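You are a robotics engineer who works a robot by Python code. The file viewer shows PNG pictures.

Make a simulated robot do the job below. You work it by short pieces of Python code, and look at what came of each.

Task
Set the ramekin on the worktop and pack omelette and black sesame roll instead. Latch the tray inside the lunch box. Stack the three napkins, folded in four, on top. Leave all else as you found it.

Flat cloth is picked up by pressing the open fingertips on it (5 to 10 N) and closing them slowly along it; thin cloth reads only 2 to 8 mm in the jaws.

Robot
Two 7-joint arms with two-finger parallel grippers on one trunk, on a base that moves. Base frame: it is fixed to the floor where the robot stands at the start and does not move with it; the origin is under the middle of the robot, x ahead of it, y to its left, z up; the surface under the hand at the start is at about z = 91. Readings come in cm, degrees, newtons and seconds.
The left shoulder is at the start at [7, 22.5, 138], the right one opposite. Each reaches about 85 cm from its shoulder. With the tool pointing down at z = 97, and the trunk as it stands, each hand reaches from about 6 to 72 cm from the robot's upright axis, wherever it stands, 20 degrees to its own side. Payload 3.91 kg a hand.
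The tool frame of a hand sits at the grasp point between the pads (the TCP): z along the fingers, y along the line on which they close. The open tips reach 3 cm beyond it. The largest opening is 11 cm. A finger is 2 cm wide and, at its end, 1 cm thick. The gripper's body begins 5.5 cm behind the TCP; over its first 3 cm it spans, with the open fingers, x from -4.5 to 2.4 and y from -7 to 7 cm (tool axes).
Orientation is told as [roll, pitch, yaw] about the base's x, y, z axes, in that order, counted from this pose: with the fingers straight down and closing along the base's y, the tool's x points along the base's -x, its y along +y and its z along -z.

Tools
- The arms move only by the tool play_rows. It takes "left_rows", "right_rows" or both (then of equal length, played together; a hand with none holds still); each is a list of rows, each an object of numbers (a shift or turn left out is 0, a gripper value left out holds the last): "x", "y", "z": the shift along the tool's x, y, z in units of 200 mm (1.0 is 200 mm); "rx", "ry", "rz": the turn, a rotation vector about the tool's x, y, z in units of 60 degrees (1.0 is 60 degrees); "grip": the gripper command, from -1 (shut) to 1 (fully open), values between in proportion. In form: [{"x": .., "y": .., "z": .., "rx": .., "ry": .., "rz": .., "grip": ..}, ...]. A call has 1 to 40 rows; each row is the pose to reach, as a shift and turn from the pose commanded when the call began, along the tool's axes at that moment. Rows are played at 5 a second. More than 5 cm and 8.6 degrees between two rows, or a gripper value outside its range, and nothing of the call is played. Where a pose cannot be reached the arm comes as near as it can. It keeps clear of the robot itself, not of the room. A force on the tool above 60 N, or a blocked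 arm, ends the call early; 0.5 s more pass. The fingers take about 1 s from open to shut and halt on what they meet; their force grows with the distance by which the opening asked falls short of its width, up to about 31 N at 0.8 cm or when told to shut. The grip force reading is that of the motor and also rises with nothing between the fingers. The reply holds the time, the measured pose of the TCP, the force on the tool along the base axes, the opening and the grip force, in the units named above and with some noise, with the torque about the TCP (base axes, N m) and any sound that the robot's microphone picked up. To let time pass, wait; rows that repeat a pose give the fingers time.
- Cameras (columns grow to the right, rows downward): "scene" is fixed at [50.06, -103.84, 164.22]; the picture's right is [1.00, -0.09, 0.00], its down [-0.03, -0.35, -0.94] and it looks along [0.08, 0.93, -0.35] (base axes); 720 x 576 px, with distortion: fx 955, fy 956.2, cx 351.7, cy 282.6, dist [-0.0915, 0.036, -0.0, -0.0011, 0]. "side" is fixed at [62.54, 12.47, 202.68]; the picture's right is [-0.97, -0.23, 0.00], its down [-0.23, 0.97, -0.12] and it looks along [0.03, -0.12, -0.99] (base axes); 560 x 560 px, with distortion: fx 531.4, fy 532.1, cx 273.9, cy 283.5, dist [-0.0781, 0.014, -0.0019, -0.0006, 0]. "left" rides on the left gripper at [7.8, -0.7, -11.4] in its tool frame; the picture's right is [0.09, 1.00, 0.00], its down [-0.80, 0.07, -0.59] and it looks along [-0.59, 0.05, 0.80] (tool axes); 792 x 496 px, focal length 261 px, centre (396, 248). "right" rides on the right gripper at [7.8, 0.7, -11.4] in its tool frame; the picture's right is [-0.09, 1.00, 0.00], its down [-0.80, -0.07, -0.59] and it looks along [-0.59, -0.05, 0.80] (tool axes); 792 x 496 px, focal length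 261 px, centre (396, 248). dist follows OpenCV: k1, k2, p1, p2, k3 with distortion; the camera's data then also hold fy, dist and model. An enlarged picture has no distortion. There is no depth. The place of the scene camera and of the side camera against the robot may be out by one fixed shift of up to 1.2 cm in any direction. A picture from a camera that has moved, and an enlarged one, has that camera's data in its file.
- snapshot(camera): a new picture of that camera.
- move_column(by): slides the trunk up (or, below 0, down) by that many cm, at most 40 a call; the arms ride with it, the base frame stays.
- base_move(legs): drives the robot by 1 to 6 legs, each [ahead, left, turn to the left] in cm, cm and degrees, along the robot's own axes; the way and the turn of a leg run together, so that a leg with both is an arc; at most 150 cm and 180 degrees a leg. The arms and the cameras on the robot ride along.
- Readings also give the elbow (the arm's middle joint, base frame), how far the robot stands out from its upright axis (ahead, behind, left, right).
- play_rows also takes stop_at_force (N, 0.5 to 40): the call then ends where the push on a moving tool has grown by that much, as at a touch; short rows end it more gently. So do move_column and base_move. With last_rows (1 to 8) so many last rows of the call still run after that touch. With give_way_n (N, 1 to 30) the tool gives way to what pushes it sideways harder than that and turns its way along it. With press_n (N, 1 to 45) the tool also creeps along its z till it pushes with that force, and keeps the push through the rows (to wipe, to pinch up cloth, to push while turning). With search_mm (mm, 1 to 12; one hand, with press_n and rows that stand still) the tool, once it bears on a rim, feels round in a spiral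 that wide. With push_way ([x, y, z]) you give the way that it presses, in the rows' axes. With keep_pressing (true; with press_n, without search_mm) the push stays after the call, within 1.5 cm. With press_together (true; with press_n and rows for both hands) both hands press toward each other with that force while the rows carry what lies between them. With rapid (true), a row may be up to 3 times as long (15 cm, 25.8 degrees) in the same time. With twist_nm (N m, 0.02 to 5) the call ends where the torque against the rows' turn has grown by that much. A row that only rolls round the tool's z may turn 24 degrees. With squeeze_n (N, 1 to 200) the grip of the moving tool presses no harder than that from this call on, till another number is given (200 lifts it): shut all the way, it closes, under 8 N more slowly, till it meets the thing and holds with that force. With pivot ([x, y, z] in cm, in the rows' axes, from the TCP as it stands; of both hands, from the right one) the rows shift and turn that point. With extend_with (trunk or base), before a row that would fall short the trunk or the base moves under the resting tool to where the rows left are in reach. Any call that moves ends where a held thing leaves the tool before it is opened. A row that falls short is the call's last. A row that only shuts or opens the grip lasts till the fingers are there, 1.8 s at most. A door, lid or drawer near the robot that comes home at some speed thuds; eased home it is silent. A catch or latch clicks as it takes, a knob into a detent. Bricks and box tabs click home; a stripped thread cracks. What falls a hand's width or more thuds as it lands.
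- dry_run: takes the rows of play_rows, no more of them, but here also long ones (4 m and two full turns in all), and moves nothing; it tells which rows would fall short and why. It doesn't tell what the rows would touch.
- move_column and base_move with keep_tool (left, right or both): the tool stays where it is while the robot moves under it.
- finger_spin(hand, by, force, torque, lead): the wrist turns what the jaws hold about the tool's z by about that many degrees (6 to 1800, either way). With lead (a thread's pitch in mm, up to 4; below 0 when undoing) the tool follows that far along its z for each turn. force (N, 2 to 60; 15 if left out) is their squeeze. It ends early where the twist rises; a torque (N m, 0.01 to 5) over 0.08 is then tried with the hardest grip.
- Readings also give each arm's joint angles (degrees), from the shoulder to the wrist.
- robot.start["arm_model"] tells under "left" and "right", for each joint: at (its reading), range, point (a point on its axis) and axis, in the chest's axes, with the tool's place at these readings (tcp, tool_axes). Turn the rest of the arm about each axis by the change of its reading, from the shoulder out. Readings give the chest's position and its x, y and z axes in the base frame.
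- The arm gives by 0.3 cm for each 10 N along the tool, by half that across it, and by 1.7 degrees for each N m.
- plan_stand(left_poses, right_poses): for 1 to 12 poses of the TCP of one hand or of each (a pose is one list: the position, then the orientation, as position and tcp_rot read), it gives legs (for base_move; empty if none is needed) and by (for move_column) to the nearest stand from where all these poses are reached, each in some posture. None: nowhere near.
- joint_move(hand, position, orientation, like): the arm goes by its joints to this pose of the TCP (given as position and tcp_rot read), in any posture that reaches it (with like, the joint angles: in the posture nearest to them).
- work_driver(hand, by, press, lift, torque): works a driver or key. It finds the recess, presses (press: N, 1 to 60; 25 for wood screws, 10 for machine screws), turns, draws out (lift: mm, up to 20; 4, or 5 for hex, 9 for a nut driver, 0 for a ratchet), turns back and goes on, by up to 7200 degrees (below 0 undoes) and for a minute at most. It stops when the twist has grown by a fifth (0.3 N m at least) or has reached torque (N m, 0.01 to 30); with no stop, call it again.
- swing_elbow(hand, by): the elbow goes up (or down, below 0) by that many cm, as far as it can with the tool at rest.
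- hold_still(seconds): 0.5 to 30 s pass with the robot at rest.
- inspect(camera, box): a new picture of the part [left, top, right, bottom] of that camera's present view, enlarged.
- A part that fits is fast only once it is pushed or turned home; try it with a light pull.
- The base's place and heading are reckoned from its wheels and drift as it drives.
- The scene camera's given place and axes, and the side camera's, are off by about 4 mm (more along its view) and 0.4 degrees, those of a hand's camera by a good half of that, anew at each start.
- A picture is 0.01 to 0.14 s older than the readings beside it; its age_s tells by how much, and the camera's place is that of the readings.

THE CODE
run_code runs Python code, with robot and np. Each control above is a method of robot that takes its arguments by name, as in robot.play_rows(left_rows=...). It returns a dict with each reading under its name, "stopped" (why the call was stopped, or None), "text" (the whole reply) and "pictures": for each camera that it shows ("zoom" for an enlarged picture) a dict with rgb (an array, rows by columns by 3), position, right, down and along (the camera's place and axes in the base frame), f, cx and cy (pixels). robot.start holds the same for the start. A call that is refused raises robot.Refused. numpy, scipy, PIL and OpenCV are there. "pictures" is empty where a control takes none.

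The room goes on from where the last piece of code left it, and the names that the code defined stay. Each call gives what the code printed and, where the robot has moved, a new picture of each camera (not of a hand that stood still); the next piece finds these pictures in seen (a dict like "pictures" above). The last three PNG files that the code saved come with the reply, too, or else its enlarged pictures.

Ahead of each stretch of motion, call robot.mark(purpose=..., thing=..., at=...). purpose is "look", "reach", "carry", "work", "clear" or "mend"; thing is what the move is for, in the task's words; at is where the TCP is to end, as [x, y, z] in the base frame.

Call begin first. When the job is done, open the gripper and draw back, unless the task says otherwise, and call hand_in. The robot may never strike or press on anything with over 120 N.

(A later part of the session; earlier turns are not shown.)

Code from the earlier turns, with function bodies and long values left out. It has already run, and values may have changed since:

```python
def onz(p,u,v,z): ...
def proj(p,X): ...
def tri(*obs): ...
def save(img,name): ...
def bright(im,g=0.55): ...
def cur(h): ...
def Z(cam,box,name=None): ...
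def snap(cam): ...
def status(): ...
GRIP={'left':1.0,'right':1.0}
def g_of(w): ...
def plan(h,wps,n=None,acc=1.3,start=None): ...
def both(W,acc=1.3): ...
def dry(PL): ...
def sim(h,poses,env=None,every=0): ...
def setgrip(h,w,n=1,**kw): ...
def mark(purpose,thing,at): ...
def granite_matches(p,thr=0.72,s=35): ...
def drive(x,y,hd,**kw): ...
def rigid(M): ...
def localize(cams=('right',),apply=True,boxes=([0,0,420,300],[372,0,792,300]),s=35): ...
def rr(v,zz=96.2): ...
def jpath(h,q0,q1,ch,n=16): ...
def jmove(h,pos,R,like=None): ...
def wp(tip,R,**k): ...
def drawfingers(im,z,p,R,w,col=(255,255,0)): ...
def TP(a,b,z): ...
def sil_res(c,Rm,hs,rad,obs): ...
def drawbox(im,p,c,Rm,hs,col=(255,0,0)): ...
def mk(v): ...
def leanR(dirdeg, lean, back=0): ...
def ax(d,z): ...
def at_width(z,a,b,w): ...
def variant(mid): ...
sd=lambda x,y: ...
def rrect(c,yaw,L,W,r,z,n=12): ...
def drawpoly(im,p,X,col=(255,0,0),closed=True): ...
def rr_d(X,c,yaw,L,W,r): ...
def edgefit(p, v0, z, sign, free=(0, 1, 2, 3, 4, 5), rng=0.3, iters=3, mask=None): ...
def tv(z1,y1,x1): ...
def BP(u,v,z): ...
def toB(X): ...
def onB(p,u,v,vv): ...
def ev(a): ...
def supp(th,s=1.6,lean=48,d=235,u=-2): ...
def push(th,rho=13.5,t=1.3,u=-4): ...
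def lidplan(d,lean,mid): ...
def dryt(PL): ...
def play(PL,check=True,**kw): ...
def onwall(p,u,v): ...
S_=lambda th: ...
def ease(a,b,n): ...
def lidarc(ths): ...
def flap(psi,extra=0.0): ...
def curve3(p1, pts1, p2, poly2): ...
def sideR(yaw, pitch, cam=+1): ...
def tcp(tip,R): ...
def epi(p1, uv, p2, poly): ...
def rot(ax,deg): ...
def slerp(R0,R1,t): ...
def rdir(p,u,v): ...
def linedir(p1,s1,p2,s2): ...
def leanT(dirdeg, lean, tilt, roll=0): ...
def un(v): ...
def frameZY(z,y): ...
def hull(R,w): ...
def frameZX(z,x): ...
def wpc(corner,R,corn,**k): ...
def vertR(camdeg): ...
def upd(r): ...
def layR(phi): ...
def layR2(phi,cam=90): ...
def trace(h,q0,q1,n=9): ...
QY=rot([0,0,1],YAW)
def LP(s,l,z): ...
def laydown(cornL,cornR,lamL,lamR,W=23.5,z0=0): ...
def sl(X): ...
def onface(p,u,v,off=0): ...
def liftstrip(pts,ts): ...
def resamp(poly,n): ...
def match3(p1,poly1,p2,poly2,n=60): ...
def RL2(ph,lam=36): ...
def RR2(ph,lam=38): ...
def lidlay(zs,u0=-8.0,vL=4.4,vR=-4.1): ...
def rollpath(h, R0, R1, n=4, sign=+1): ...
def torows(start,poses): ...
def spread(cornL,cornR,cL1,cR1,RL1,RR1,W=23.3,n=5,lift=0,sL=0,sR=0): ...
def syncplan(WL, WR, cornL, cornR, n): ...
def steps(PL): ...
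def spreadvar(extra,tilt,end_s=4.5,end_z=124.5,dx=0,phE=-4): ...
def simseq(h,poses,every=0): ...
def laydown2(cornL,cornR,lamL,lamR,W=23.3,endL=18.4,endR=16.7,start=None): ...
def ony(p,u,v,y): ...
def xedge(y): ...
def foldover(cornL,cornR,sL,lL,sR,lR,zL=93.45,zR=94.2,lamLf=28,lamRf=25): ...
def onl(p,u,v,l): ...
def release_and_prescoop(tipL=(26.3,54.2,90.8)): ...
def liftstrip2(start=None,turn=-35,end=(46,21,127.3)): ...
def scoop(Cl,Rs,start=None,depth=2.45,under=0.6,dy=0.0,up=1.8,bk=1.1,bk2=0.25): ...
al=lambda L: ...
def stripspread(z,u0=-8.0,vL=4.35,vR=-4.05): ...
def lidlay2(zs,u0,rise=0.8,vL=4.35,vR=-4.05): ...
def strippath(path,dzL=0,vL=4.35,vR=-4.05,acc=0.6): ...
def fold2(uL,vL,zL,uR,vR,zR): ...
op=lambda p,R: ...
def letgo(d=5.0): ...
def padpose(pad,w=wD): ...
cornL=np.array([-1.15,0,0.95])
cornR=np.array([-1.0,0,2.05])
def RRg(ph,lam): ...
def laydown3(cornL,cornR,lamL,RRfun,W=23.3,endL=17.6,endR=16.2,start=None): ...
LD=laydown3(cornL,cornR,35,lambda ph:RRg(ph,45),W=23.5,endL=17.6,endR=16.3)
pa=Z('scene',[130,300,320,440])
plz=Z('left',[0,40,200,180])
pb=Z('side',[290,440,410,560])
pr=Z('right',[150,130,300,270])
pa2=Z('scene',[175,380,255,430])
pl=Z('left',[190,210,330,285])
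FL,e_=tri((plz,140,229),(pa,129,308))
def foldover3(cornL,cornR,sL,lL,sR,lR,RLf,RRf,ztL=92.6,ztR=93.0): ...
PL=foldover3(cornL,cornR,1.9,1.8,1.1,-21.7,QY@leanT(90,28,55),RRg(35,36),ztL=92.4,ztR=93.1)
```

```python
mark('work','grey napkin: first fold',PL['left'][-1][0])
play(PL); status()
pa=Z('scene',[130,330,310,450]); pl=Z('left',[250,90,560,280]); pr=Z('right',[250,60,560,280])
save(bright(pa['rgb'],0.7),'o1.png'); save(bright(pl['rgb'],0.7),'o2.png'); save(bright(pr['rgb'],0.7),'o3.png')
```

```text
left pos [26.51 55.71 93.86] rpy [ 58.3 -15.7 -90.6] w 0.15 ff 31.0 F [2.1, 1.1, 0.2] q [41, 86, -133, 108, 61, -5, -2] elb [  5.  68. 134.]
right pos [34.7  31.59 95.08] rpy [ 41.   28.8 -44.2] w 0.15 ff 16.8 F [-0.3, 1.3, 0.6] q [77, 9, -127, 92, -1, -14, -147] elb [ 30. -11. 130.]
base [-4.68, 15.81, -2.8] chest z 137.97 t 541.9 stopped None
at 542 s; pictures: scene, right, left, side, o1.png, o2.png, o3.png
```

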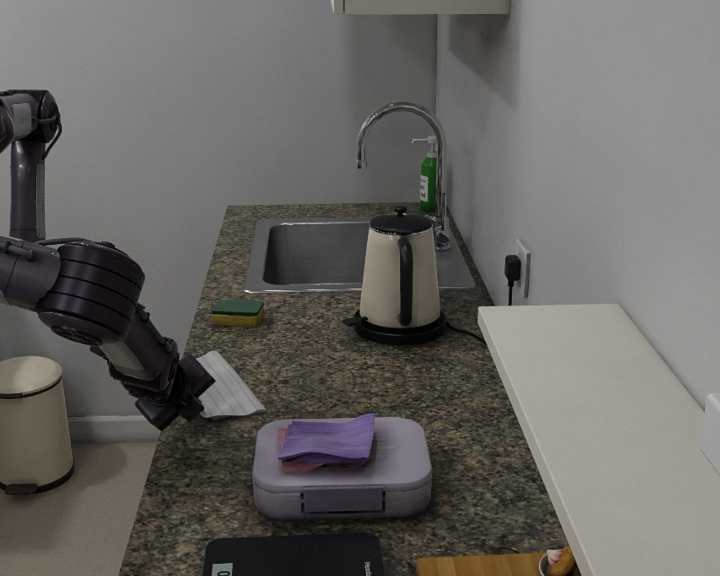

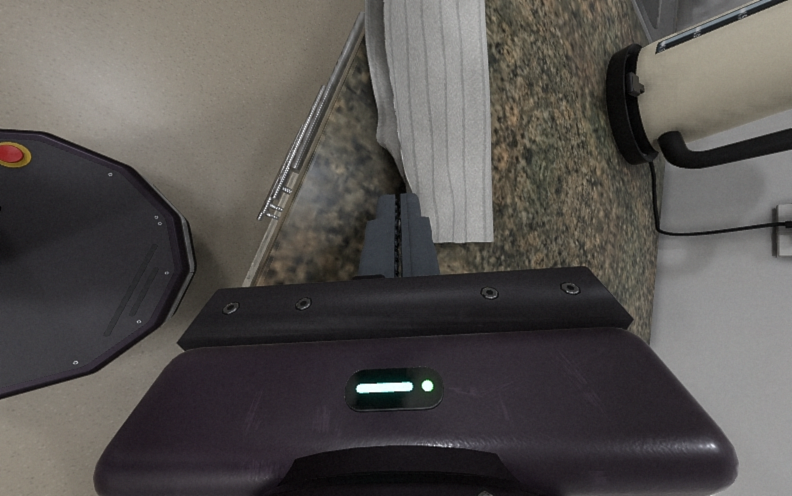

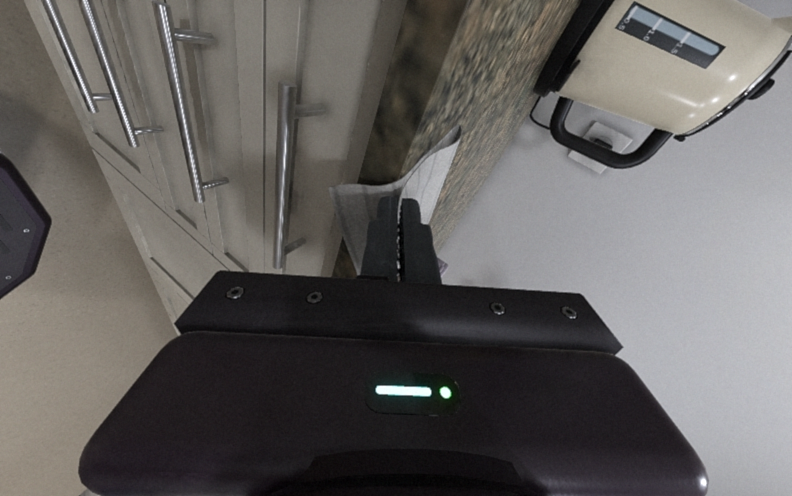

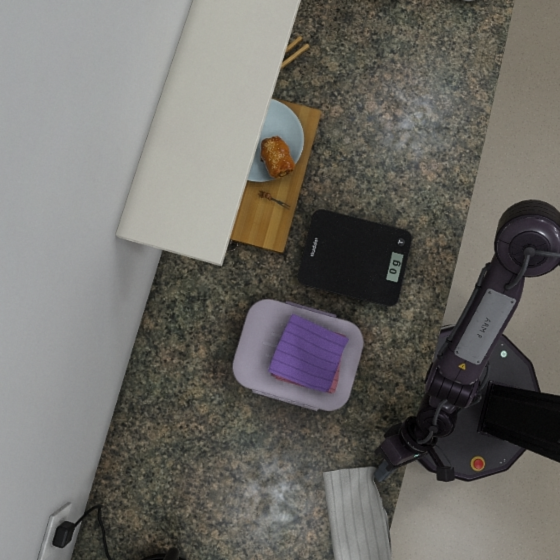

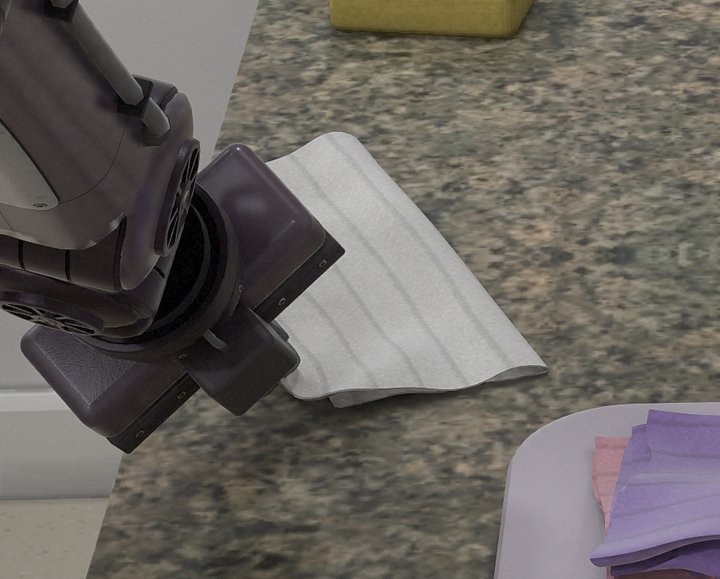

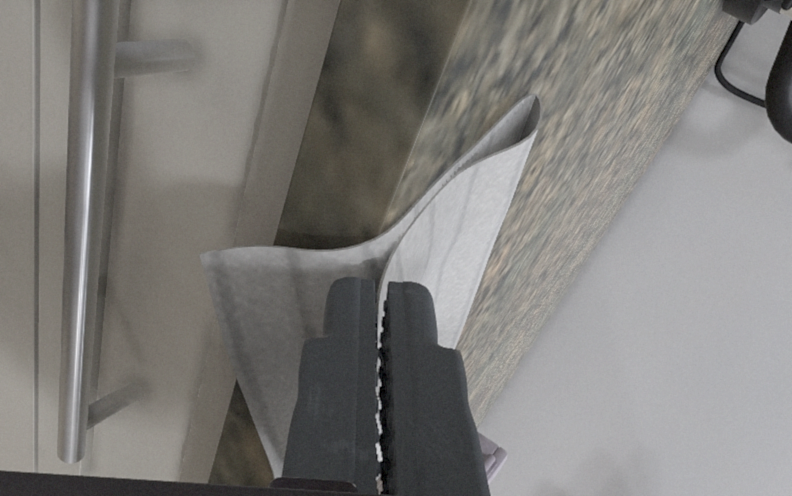

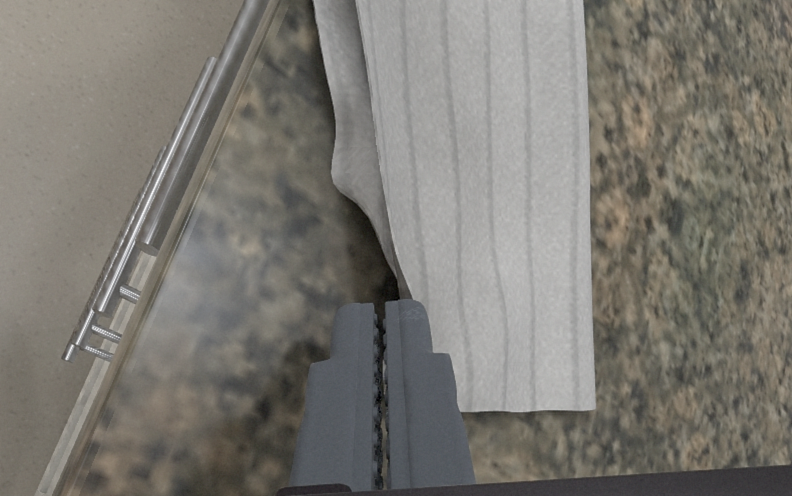

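```python
fo=tri((pl,538,100),(pa,345,135)); print('fold L',sl(fo[0]),fo[1])
lo=np.array([onl(pl,*uv,2.05) for uv in [(202,257),(250,247),(330,251),(370,240),(400,218),(450,168),(490,130),(530,97),(540,108)]]); 
hi=np.array([onl(pl,*uv,2.05) for uv in [(540,108),(533,135),(470,165),(430,198),(395,245),(381,285)]]); p,R=cur('left'); hi=np.vstack([hi,p+R@cornL])
print([sl(x).tolist() for x in lo]); print([sl(x).tolist() for x in hi]); print(al(lo)[-1],al(hi)[-1]); print(lo[0].round(1))
pb=Z('side',[310,450,420,560]); save(pb['rgb'],'o1.png')
print('fold R',sl(onz(pr,595,409,91.5)), 'lower edge',sl(onz(pr,332,180,91.3)),sl(onz(pr,314,0,91.3)),'upper edge',sl(onz(pr,357,0,92)),sl(onz(pr,385,200,92.3)))
```

```text
fold L [13.03  2.04 91.47] [0.06 0.06]
[[2.4, 2.05, 87.99], [3.4, 2.05, 88.67], [4.6, 2.05, 90.26], [5.54, 2.05, 90.81], [6.64, 2.05, 90.97], [8.97, 2.05, 90.97], [10.96, 2.05, 91.02], [12.92, 2.05, 91.18], [12.73, 2.05, 91.65]]
[[12.73, 2.05, 91.65], [11.64, 2.05, 92.07], [9.44, 2.05, 91.33], [7.72, 2.05, 91.18], [5.84, 2.05, 91.4], [4.61, 2.05, 91.87], [1.93, 1.85, 93.69]]
12.196428217352171 11.672187966113775
[27.7 54.8 88. ]
fold R [ 12.2 -22.8  91.5] lower edge [  1.07 -15.39  91.3 ] [  0.89 -10.09  91.3 ] upper edge [  1.95 -10.2   92.  ] [  2.25 -16.17  92.3 ]
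at 542 s; pictures: o1.png
```

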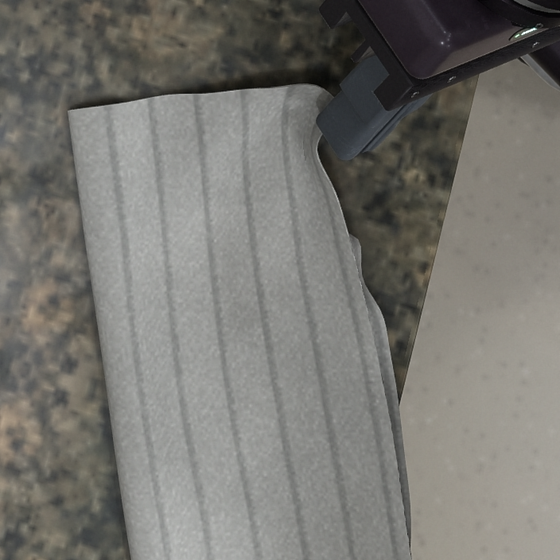

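```python
pL,RL=cur('left'); pR,RR=cur('right'); Rs=sideR(-25,8,+1); RRw2=frameZX([-0.1,0.98,-0.17],[-0.25,0,-1]); tipL=np.array([25.4,56.0,89.9])
op=lambda p,R:[(p,R,g_of(1.4))]*3
GRIP['left']=GRIP['right']=g_of(1.4)
WL=[dict(p=pL-RL[:,2]*4.2,R=RL,w=1.6,v=1.6,r=1.5),wp(tipL+[-1.6,0.9,2.3],slerp(RL,Rs,0.7),w=4.5,v=1.6,r=1.5),wp(tipL,Rs,w=5.2,v=1.2)]
Rs_,ro=rollpath('right',RR,RRw2,5,+1); print(ro)
pts=[[36,22,106],[40,14,113],[43,8,117],[45,4,119],[46,2,119.5]]
WR=[dict(p=pR-RR[:,2]*3.5+[0,0,0.5],R=RR,w=1.6,v=1.6,r=1.5)]+[wp(q_,R_,w=2+0.64*(i+1),v=3.5,a=8.2,r=6) for i,(q_,R_) in enumerate(zip(pts,Rs_))]
a=plan('left',WL,acc=0.8); b=plan('right',WR,acc=0.9); n=max(len(a),len(b)); print(len(a),len(b))
a=a+[a[-1]]*(n-len(a)); b=b+[b[-1]]*(n-len(b)); GRIP['left']=GRIP['right']=-1
PL={'left':op(pL,RL)+a,'right':op(pR,RR)+b}; steps(PL); sim('left',PL['left']); sim('right',PL['right'],every=5); print(dryt(PL))
```

```text
234.73330879261138
9 34
left max step 1.57 7.45
right max step 2.33 8.06
sim left 37 rows; end q [-14.  63. -80.  67.  84.  27.  -8.] maxerr 0.02 clear (10.7, 'top', 'body', 0)
0 [34.7 31.6 95.1] [  77.    9. -127.   92.   -1.  -14. -147.] 0.0 (3.5, 'top', 'body')
5 [34.1 28.7 98.3] [  82.   16. -127.  102.   -2.  -14. -145.] 0.0 (6.8, 'top', 'body')
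10 [ 35.5  20.9 106.3] [  86.   38. -119.  114.   -9.   -1. -113.] 0.0 (12.7, 'box', 'body')
15 [ 38.6  13.7 112.6] [  89.   54. -112.  115.  -17.   17.  -77.] 0.0 (14.3, 'box', 'body')
20 [ 41.6   7.9 116.6] [  88.   61. -105.  108.  -22.   35.  -40.] 0.0 (16.6, 'box', 'body')
25 [ 43.9   3.5 118.9] [ 85.  63. -98. 100. -26.  49.  -4.] 0.0 (19.2, 'shelf', 'cam')
30 [ 45.4   0.6 119.9] [ 79.  61. -91.  91. -31.  59.  30.] 0.0 (19.0, 'shelf', 'body')
35 [ 46.3  -0.9 120. ] [ 74.  59. -84.  84. -38.  66.  56.] 0.0 (17.5, 'shelf', 'body')
sim right 37 rows; end q [ 73.  58. -83.  84. -38.  66.  57.] maxerr 0.02 clear (3.5, 'top', 'body', 0)
every row is in reach
at 542 s; pictures: scene, side
```

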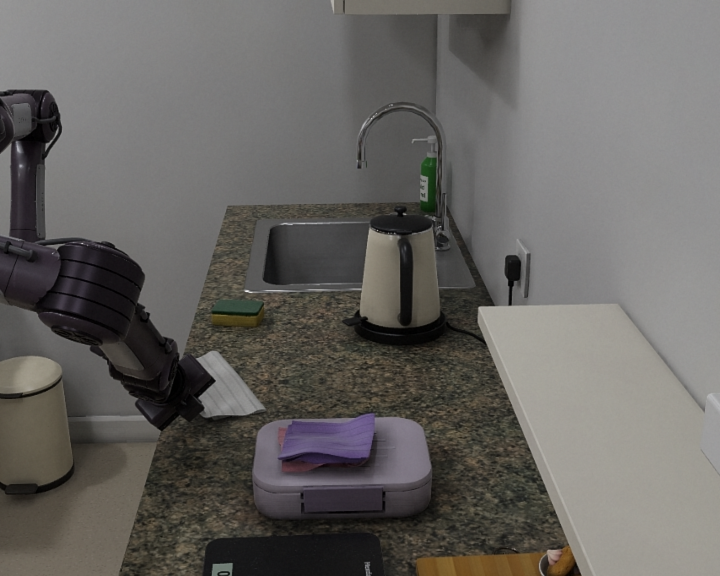

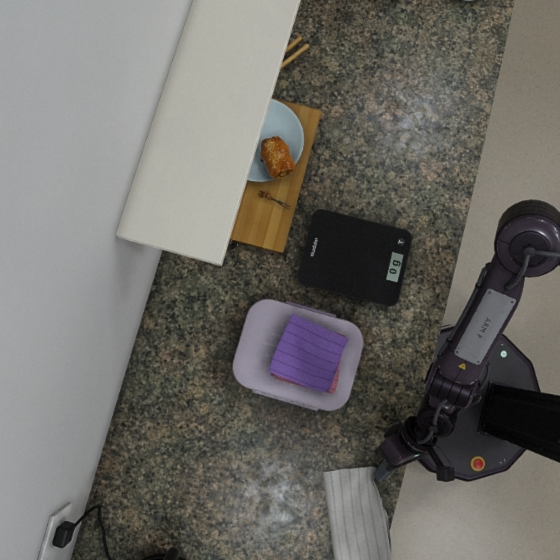

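```python
GRIP['left']=GRIP['right']=g_of(1.4)
WR=[dict(p=pR-RR[:,2]*3.5+[0,0,0.5],R=RR,w=1.6,v=1.6,r=1.5),wp([37,19,109],Rs_[0],w=2.6,v=3.5,a=8.2)]
b=plan('right',WR,acc=0.9); a=plan('left',WL,n=max(len(b),10),acc=0.8); b=b+[b[-1]]*(len(a)-len(b)); GRIP['left']=GRIP['right']=-1
PL={'left':op(pL,RL)+a,'right':op(pR,RR)+b}; steps(PL); sim('right',PL['right'])
mark('reach','grey napkin: the overhanging corner pair',tcp([28.8,53.7,91.6],Rs))
play(PL); status()
pl=Z('left',[300,90,520,290]); pb=Z('side',[310,445,420,560]); pa=Z('scene',[135,335,285,440])
save(bright(pa['rgb'],0.7),'o1.png'); save(bright(pl['rgb'],0.7),'o2.png'); save(bright(pb['rgb'],0.9),'o3.png')
```

```text
left max step 1.3 6.09
right max step 2.95 7.74
sim right 14 rows; end q [  93.   48. -119.  119.  -13.    5. -107.] maxerr 0.01 clear (3.5, 'top', 'body', 0)
left pos [22.69 57.27 90.39] rpy [  81.9    0.  -114.8] w 5.07 ff 0.0 F [0.7, 1.4, 2.1] q [-14, 63, -79, 67, 84, 27, -8] elb [  0.  64. 123.]
right pos [ 36.52  16.57 110.76] rpy [  -0.1   54.7 -100.1] w 2.66 ff 0.0 F [1.6, 0.7, 2.0] q [93, 48, -118, 119, -13, 5, -107] elb [ 21. -28. 138.]
base [-4.69, 15.81, -2.8] chest z 137.95 t 545.8 stopped None
at 546 s; pictures: scene, right, left, side, o1.png, o2.png, o3.png
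```

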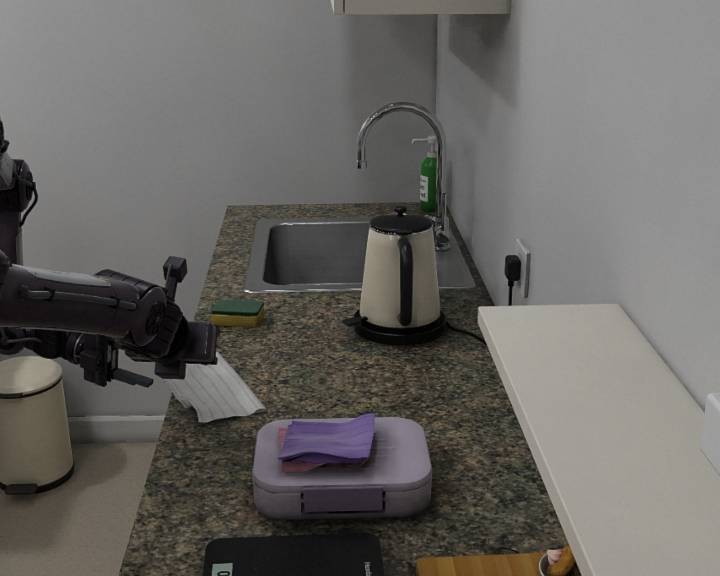

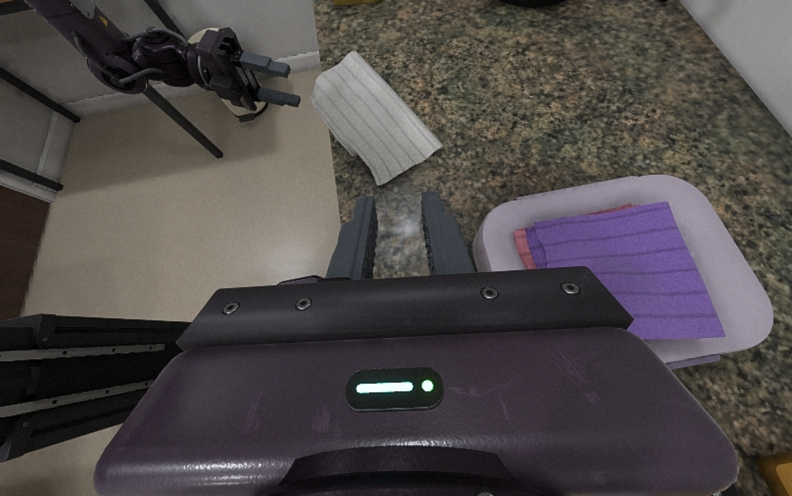

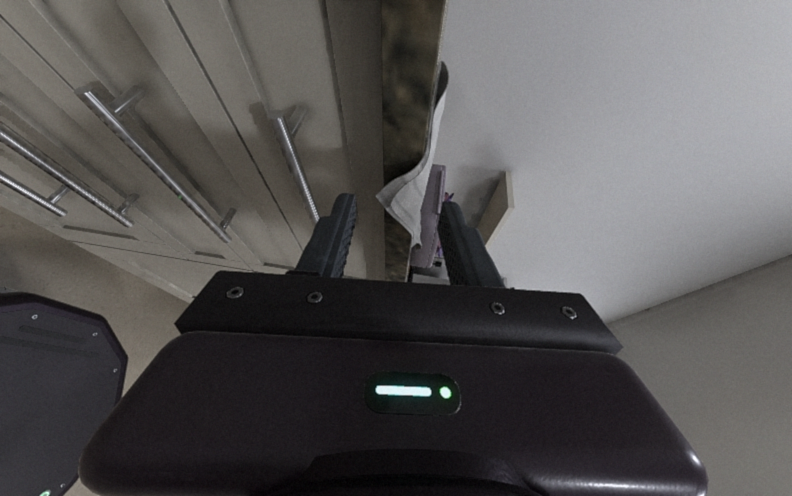

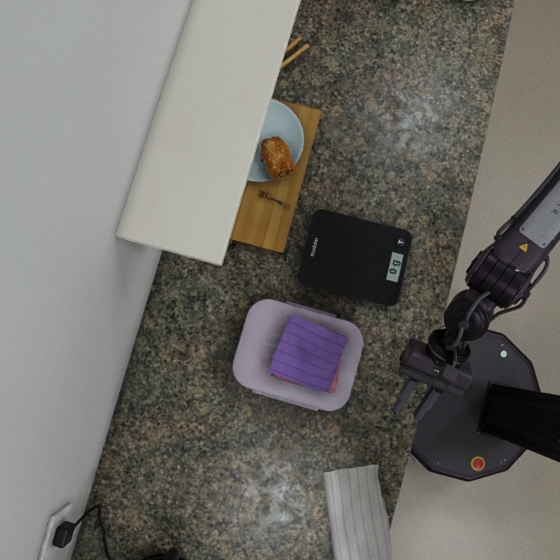

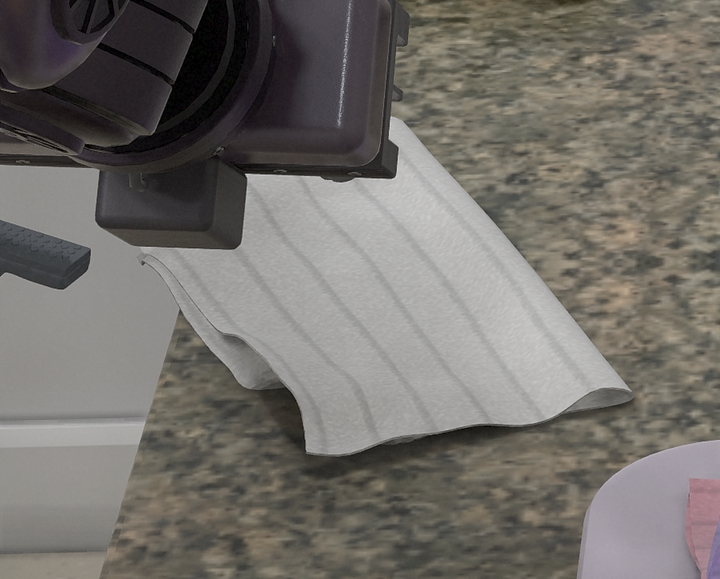

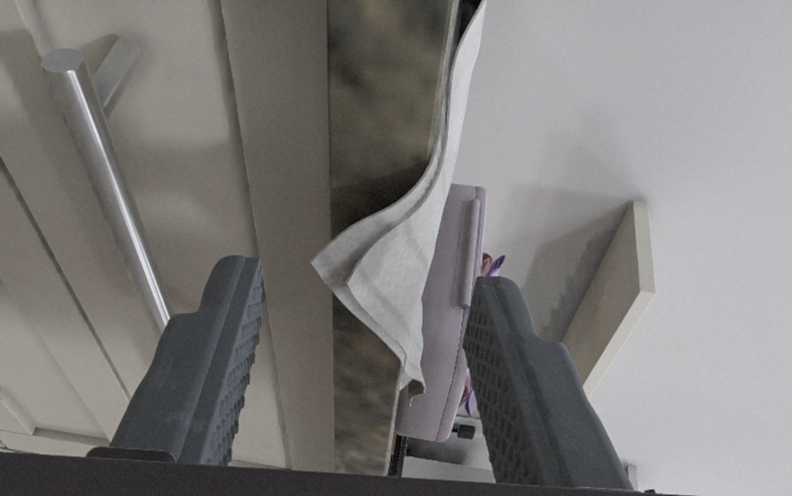

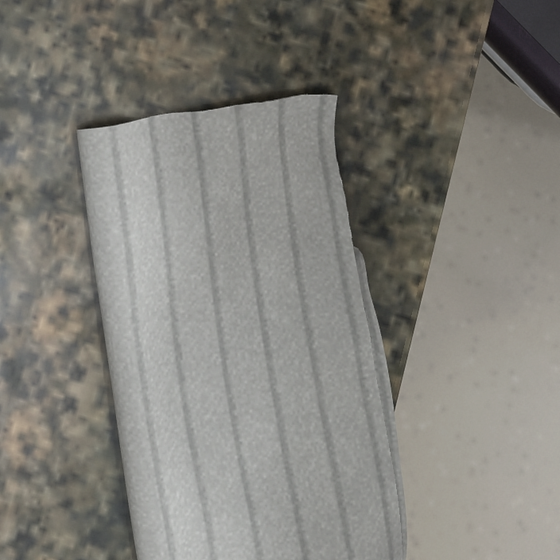

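```python
pr=Z('right',[295,70,345,125]); save(bright(pr['rgb'],0.8),'o1.png')
print(tri((pl,311,262),(pa,142,266)),tri((pl,347,285),(pa,139,256)),onl(pl,311,262,2.05).round(2))
print(proj(pr,[onl(pl,311,262,2.05),onl(pl,347,285,1.3)]))
```

```text
(array([28.16, 54.03, 87.92]), array([0.05, 0.05])) (array([28.28, 52.93, 88.94]), array([0.02, 0.02])) [27.51 54.76 88.05]
[[309.7  274.58]
 [294.28 260.57]]
at 546 s; pictures: o1.png
```

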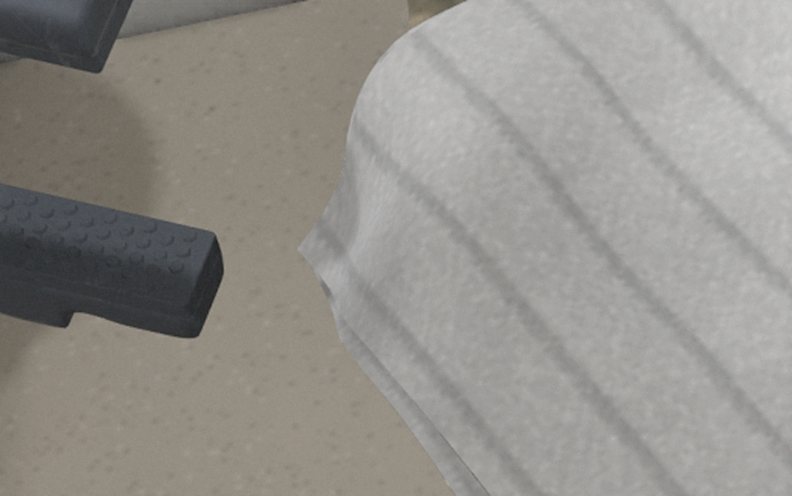

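```python
Lo,e1_=tri((pl,311,262),(pr,320,278),(pa,142,266)); Up,e2_=tri((pl,347,285),(pr,299,249),(pa,139,256)); print(Lo,e1_,sl(Lo),Up,e2_,sl(Up))
print(tri((pl,311,262),(pr,320,278)),tri((pl,347,285),(pr,299,249)))
for uv in [(350,228),(400,195),(430,160)]: print('lower side',onl(pl,*uv,1.9).round(1))
for uv in [(360,258),(410,212),(438,165)]: print('upper side',onl(pl,*uv,1.3).round(1))
```

```text
[27.9  54.41 87.96] [0.08 0.27 0.3 ] [ 2.46  1.57 87.96] [27.89 53.68 89.  ] [0.14 0.45 0.5 ] [ 2.16  0.91 89.  ]
(array([27.67, 54.6 , 88.03]), array([0.03, 0.03])) (array([27.58, 54.02, 89.15]), array([0.11, 0.11]))
lower side [28.7 55.1 89. ]
lower side [29.8 55.6 90.3]
lower side [30.8 56.  91. ]
upper side [28.3 54.3 89.3]
upper side [29.8 54.9 90.6]
upper side [31.2 55.5 91.2]
at 546 s; pictures: none, as the robot has not moved
```

```python
a,b,ts=scoop(np.array([27.7,54.45,88.0]),Rs,depth=2.65,up=2.2,bk=1.05,bk2=0.25); print(np.round(ts,1)); sim('left',a+b)
play({'left':a+b}); status()
pl=Z('left',[320,130,480,290]); save(bright(pl['rgb'],0.7),'o1.png'); pr=Z('right',[270,50,370,130]); save(bright(pr['rgb'],0.8),'o2.png')
```

```text
[[30.3 53.2 89.6]
 [29.3 53.2 91.8]
 [29.  53.2 91.8]]
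sim left 15 rows; end q [ -9.  68. -81.  79.  77.  24. -15.] maxerr 0.01 clear (8.3, 'top', 'body', 6)
left pos [26.43 54.48 92.21] rpy [  82.1    0.3 -115.3] w 0.22 ff 31.1 F [3.0, 2.8, 0.4] q [-18, 67, -68, 80, 72, 28, -18] elb [  0.  66. 125.]
right pos [ 36.52  16.59 110.72] rpy [  -0.1   54.7 -100. ] w 2.66 ff 0.1 F [1.9, 0.4, 1.5] q [93, 48, -118, 119, -13, 5, -107] elb [ 21. -28. 138.]
base [-4.68, 15.81, -2.8] chest z 137.96 t 549.9 stopped None
at 550 s; pictures: scene, left, side, o1.png, o2.png
```

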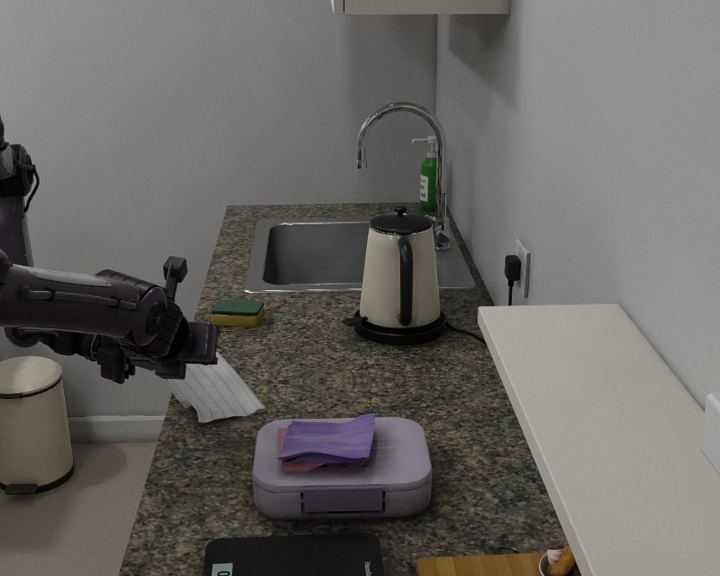

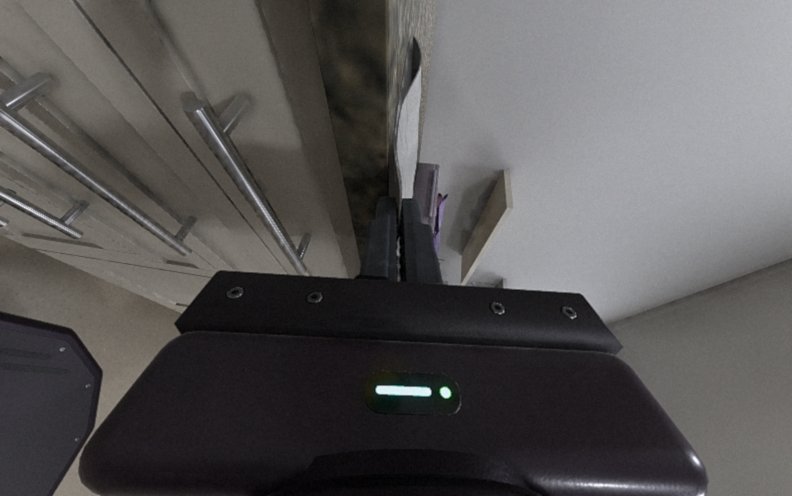

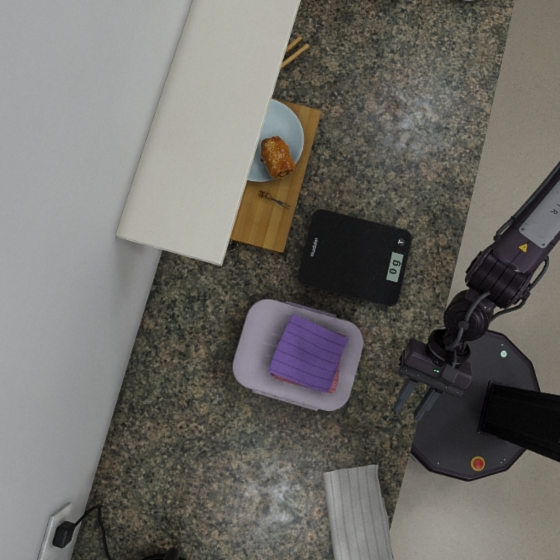

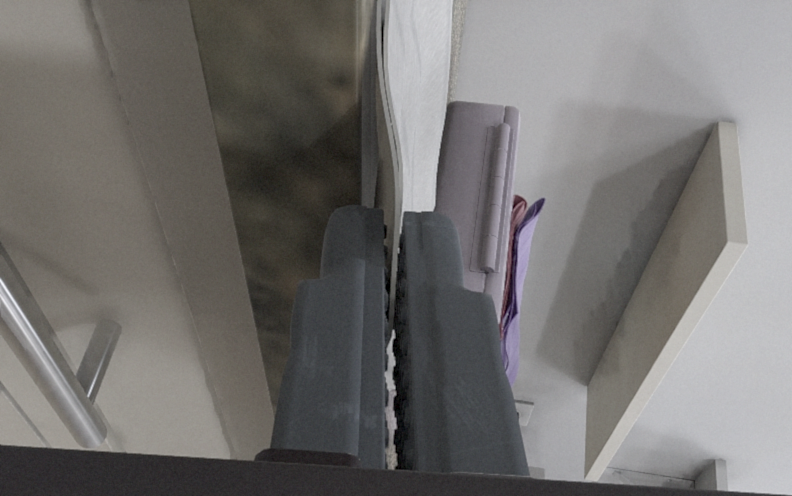

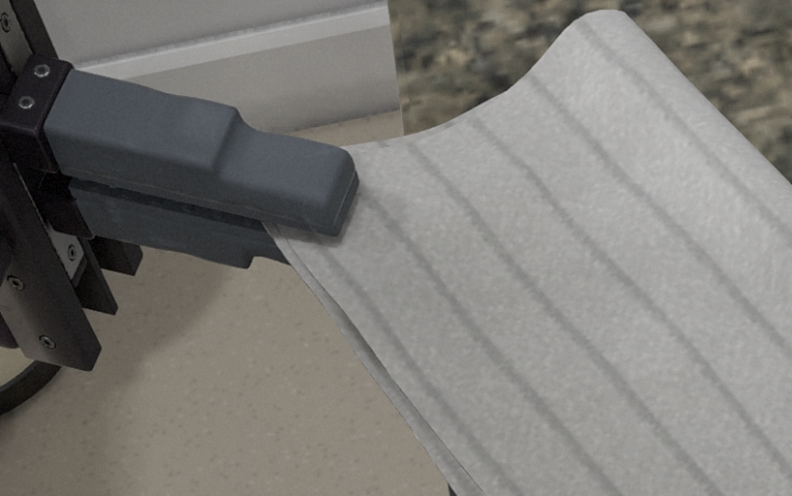

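```python
c=liftstrip2(turn=-28,end=(46.5,20.5,129)); 
pR,RR=cur('right'); Rs_,ro=rollpath('right',RR,RRw2,4,+1); print(ro)
WR=[wp(q_,R_,w=3.2+0.66*i,v=3,a=8,r=6) for i,(q_,R_) in enumerate(zip([[40,12,114],[43,7,118],[45,4,120],[46,3,121]],Rs_))]
b=plan('right',WR,acc=0.8); print(len(b),len(c)); b=b+[b[-1]]*(len(c)-len(b))
PL={'left':c,'right':b}; steps(PL); sim('left',c); sim('right',b)
mark('carry','grey napkin, folded in two',c[-1][0])
play(PL); status()
pa=Z('scene',[180,190,340,400]); pr=Z('right',[280,0,520,260]); pl=Z('left',[330,70,470,215]); pb=Z('side',[335,365,435,465])
save(bright(pa['rgb'],0.7),'o1.png'); save(bright(pr['rgb'],0.7),'o2.png'); save(bright(pl['rgb'],0.9),'o3.png')
```

```text
187.9470816864808
27 35
left max step 2.28 6.96
right max step 1.53 7.92
sim left 35 rows; end q [ 113.   33.  -89.   86.  -84.   33. -148.] maxerr 0.02 clear (4.0, 'top', 'body', 5)
sim right 35 rows; end q [ 75.  59. -83.  86. -36.  65.  62.] maxerr 0.02 clear (15.8, 'box', 'body', 3)
left pos [ 46.69  21.86 131.74] rpy [-10.7  21.7  58.3] w 0.22 ff 30.8 F [0.2, 0.2, 2.4] q [121, 34, -100, 90, -75, 39, -144] elb [ 26.  53. 151.]
right pos [ 46.28   0.07 121.47] rpy [ 55.6 -72.8  38.8] w 5.17 ff 0.1 F [1.5, 3.6, 2.3] q [73, 59, -81, 87, -38, 64, 61] elb [ 17. -32. 133.]
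base [-4.68, 15.81, -2.8] chest z 137.88 t 558.1 stopped None
at 559 s; pictures: scene, right, left, side, o1.png, o2.png, o3.png
```

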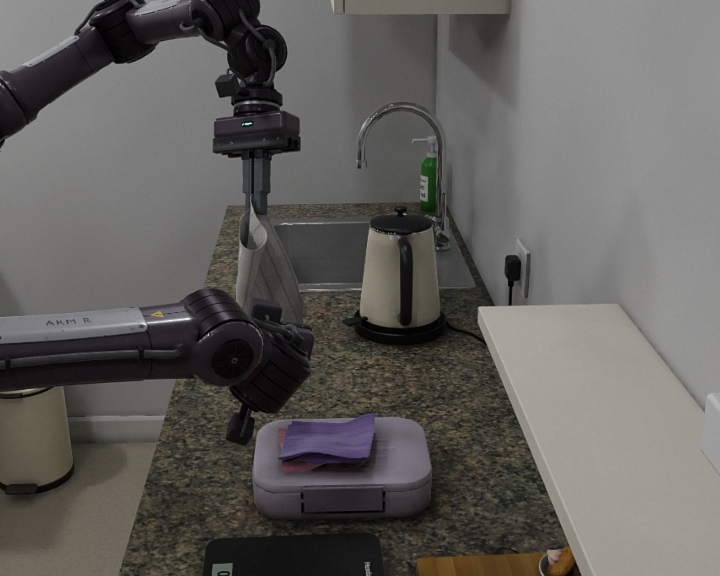

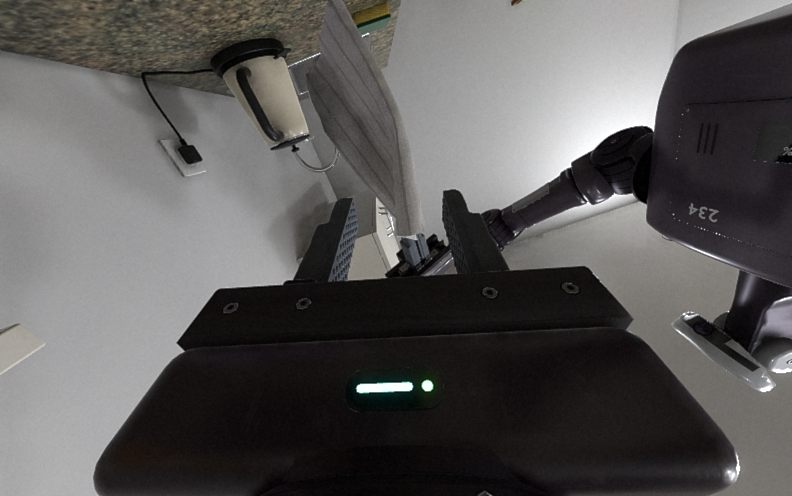

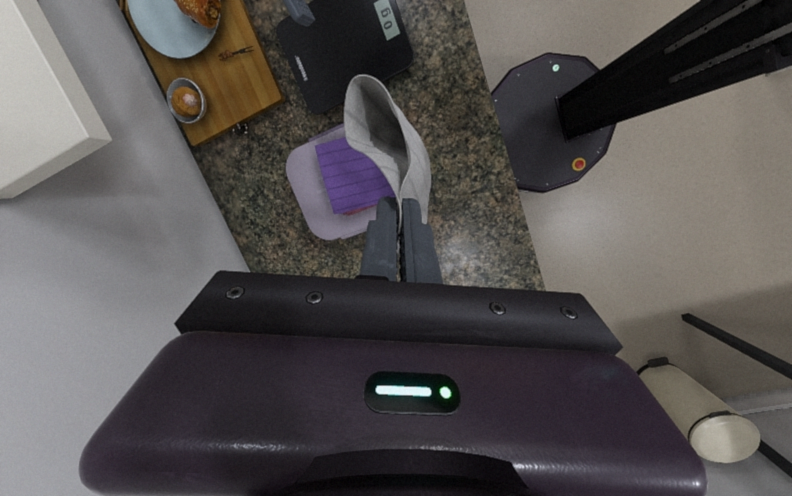

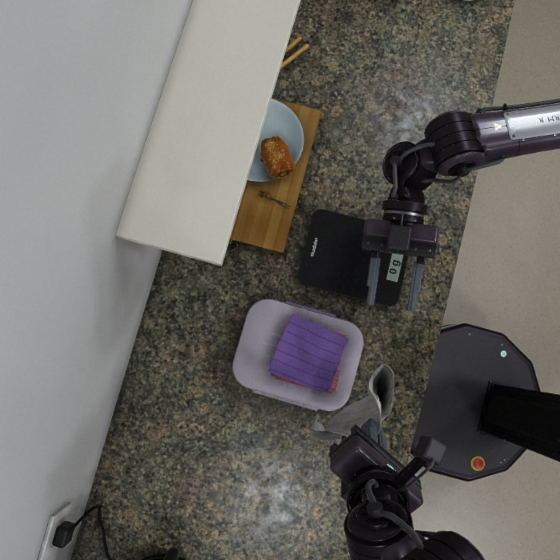

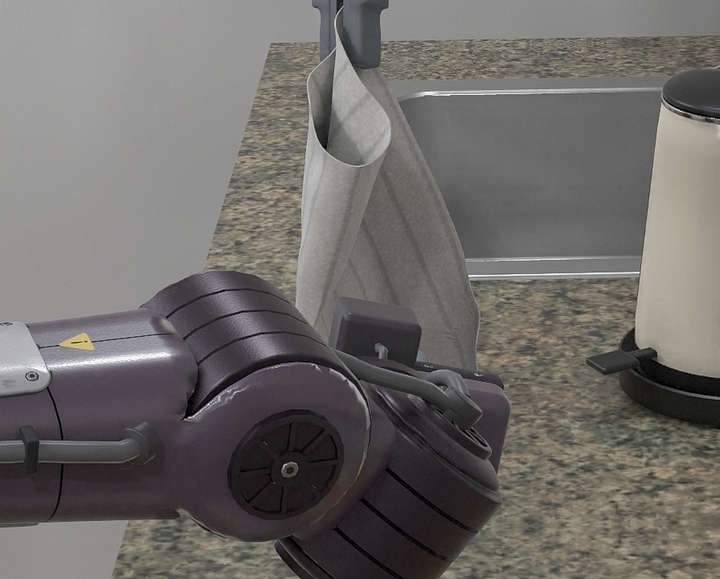

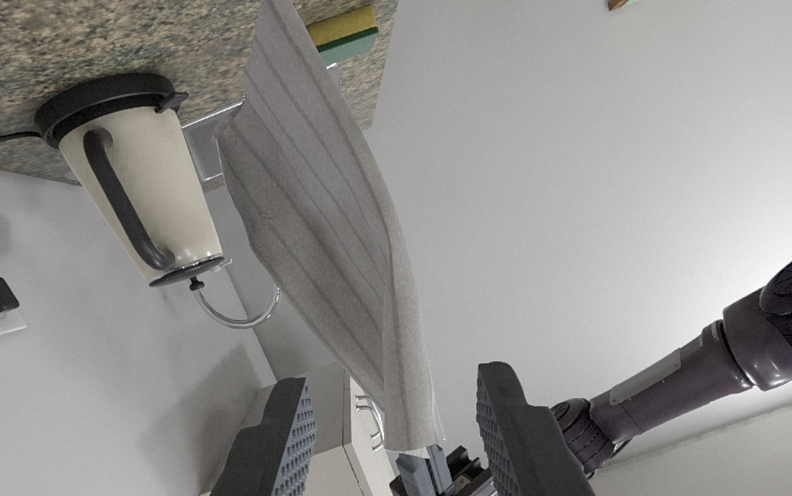

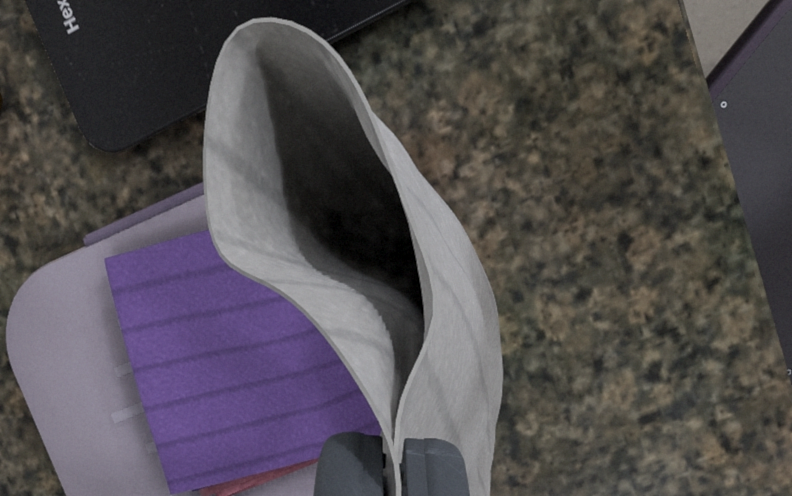

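```python
pa=Z('scene',[215,180,295,280]); pb=Z('side',[352,358,412,428]); pb2=Z('side',[300,390,380,460])
save(bright(pa['rgb'],0.7),'o1.png'); save(bright(pb['rgb'],0.8),'o2.png'); save(bright(pb2['rgb'],0.7),'o3.png')
```

```text
at 559 s; pictures: o1.png, o2.png, o3.png
```

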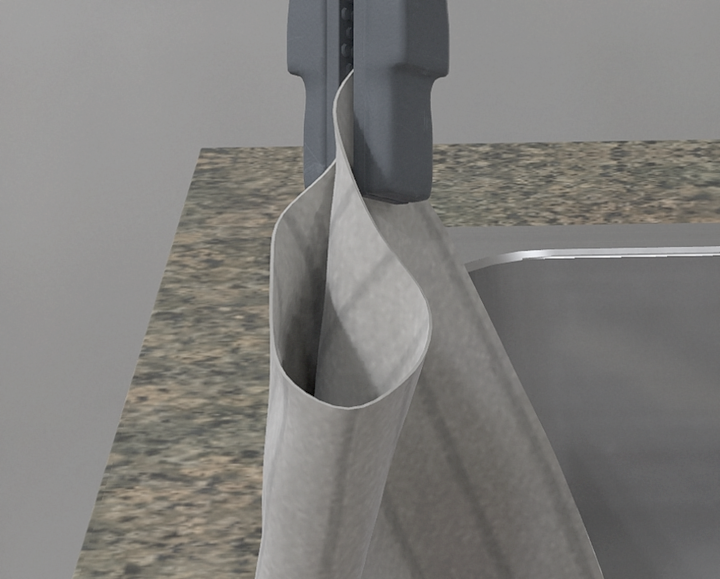

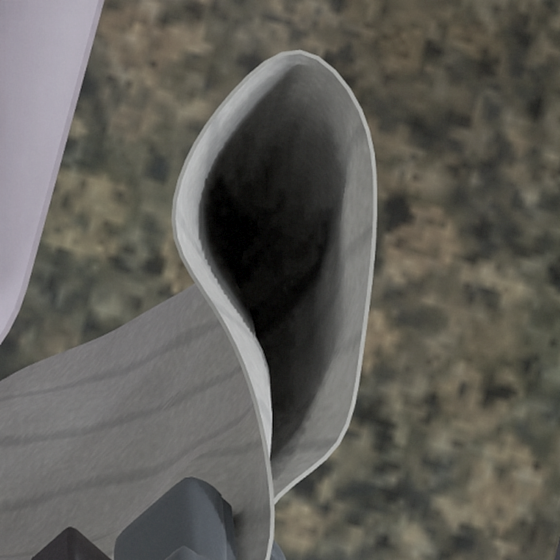

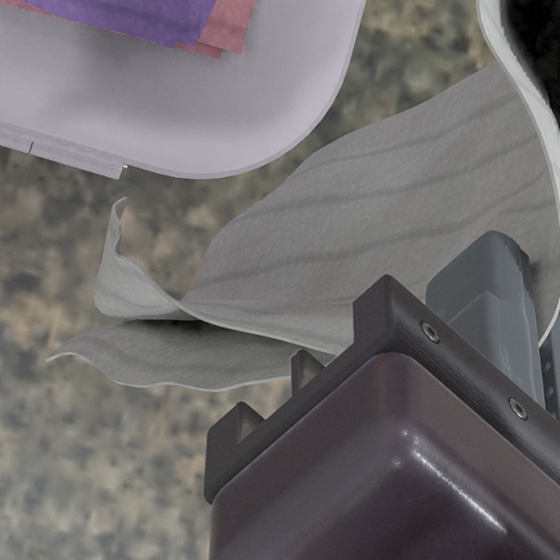

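```python
A_s=[(338,140),(355,190),(385,240),(420,290),(431,325),(422,365),(390,393),(350,408)]
A_b=[(272,490),(265,435),(235,345),(190,275),(175,220),(183,170),(220,108),(265,62),(300,51)]
B_s=[(336,160),(300,195),(275,225),(271,300),(276,355),(295,385),(325,404),(350,408)]
B_b=[(274,498),(310,465),(342,440),(358,385),(372,270),(375,170),(360,105),(335,68),(300,51)]
LA=match3(pa,A_s,pb,A_b); LB=match3(pa,B_s,pb,B_b)
p,R=cur('left')
print(LA[::10].round(2),al(LA)[-1],((LA[0]-p)@R).round(2)); print(LB[::10].round(2),al(LB)[-1],((LB[0]-p)@R).round(2))
T_,e_=tri((pa,350,408),(pb,300,51)); print('tip',T_,e_, proj(pl,T_), 'with left',tri((pa,350,408),(pb,300,51),(pl,262,18)))
print('fold line',epi(pa,(325,570),pr,[(412,452),(408,400),(404,330),(398,260),(392,215)]),epi(pa,(340,480),pr,[(412,452),(408,400),(404,330),(398,260),(392,215)]))
print(proj(pr,T_))
```

```text
[[ 46.35  18.91 130.83]
 [ 46.72  17.72 130.05]
 [ 47.34  16.6  129.21]
 [ 48.02  15.72 128.36]
 [ 48.27  14.31 127.55]
 [ 47.78  12.97 127.03]
 [ 46.8   11.74 126.89]] 9.485715626612055 [ 2.16 -0.9   2.04]
[[ 46.17  19.16 130.28]
 [ 45.39  18.41 129.67]
 [ 44.91  17.3  129.35]
 [ 44.84  15.83 128.76]
 [ 44.85  14.35 128.02]
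 [ 45.11  12.88 127.41]
 [ 45.9   11.74 127.01]] 9.6174872722647 [ 1.85 -0.54  2.45]
tip [ 46.54  11.56 126.87] [0.01 0.01] [[218.9   21.18]] with left (array([ 46.28,  11.68, 126.69]), array([0.3 , 0.24, 0.49]))
fold line (array([ 45.95,   8.8 , 124.13]), np.float64(0.0), array([409.8, 423.4])) (array([ 46.32,   9.8 , 125.82]), np.float64(0.0), array([411.8, 449.4]))
[[411.19 454.86]]
at 559 s; pictures: none, as the robot has not moved
```

```python
Mp=np.array([46.45,11.58,126.87]); nn=un([0.99,0.03,-0.12]); zg=un([-0.06,0.94,-0.33]); yg=un(nn-zg*(nn@zg))
Rg=frameZY(zg,yg)
if Rg[2,0]>0: Rg=frameZY(zg,-yg)
print(Rg.round(2))
cornM=np.array([0.0,0,0.6])
w1=wpc(Mp,Rg,cornM,w=5.3,v=1.0); w0=wpc(Mp-Rg[:,2]*4.2,Rg,cornM,w=5.3,v=2,r=2)
print(((LA-w1['p'])@Rg)[::-8][:4].round(2)); print(((LB-w1['p'])@Rg)[::-8][:4].round(2))
PL={'right':plan('right',[w0,w1],acc=0.8)}; sim('right',PL['right'])
mark('reach','grey napkin: the end of its fold',w1['p'])
play(PL); status()
pr=Z('right',[310,110,490,290]); pb=Z('side',[350,335,430,430]); pl=Z('left',[310,50,470,215])
save(bright(pr['rgb'],0.7),'o1.png'); save(bright(pb['rgb'],0.8),'o2.png'); save(bright(pl['rgb'],0.8),'o3.png')
```

```text
[[-0.1  -0.99 -0.06]
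 [-0.34 -0.02  0.94]
 [-0.94  0.12 -0.33]]
[[-0.03 -0.16  0.62]
 [-0.46 -1.01  1.3 ]
 [-1.03 -1.58  2.3 ]
 [-1.99 -1.81  3.07]]
[[-0.01 -0.02  0.59]
 [-0.23  0.76  0.87]
 [-0.8   1.37  1.73]
 [-1.66  1.63  2.67]]
sim right 10 rows; end q [ 81.  50. -77.  96. -39.  44.  69.] maxerr 0.02 clear (17.6, 'shelf', 'body', 0)
left pos [ 46.63  21.88 131.75] rpy [-10.7  21.7  58.3] w 0.22 ff 31.3 F [0.3, -0.8, 1.9] q [121, 35, -100, 90, -75, 39, -144] elb [ 26.  53. 151.]
right pos [ 46.43  11.06 127.08] rpy [ 18.9 -69.4  73.3] w 5.17 ff 0.2 F [0.9, 1.7, 2.4] q [81, 51, -78, 97, -38, 44, 69] elb [ 20. -29. 135.]
base [-4.68, 15.81, -2.8] chest z 138.0 t 561.5 stopped None
at 562 s; pictures: scene, right, side, o1.png, o2.png, o3.png
```

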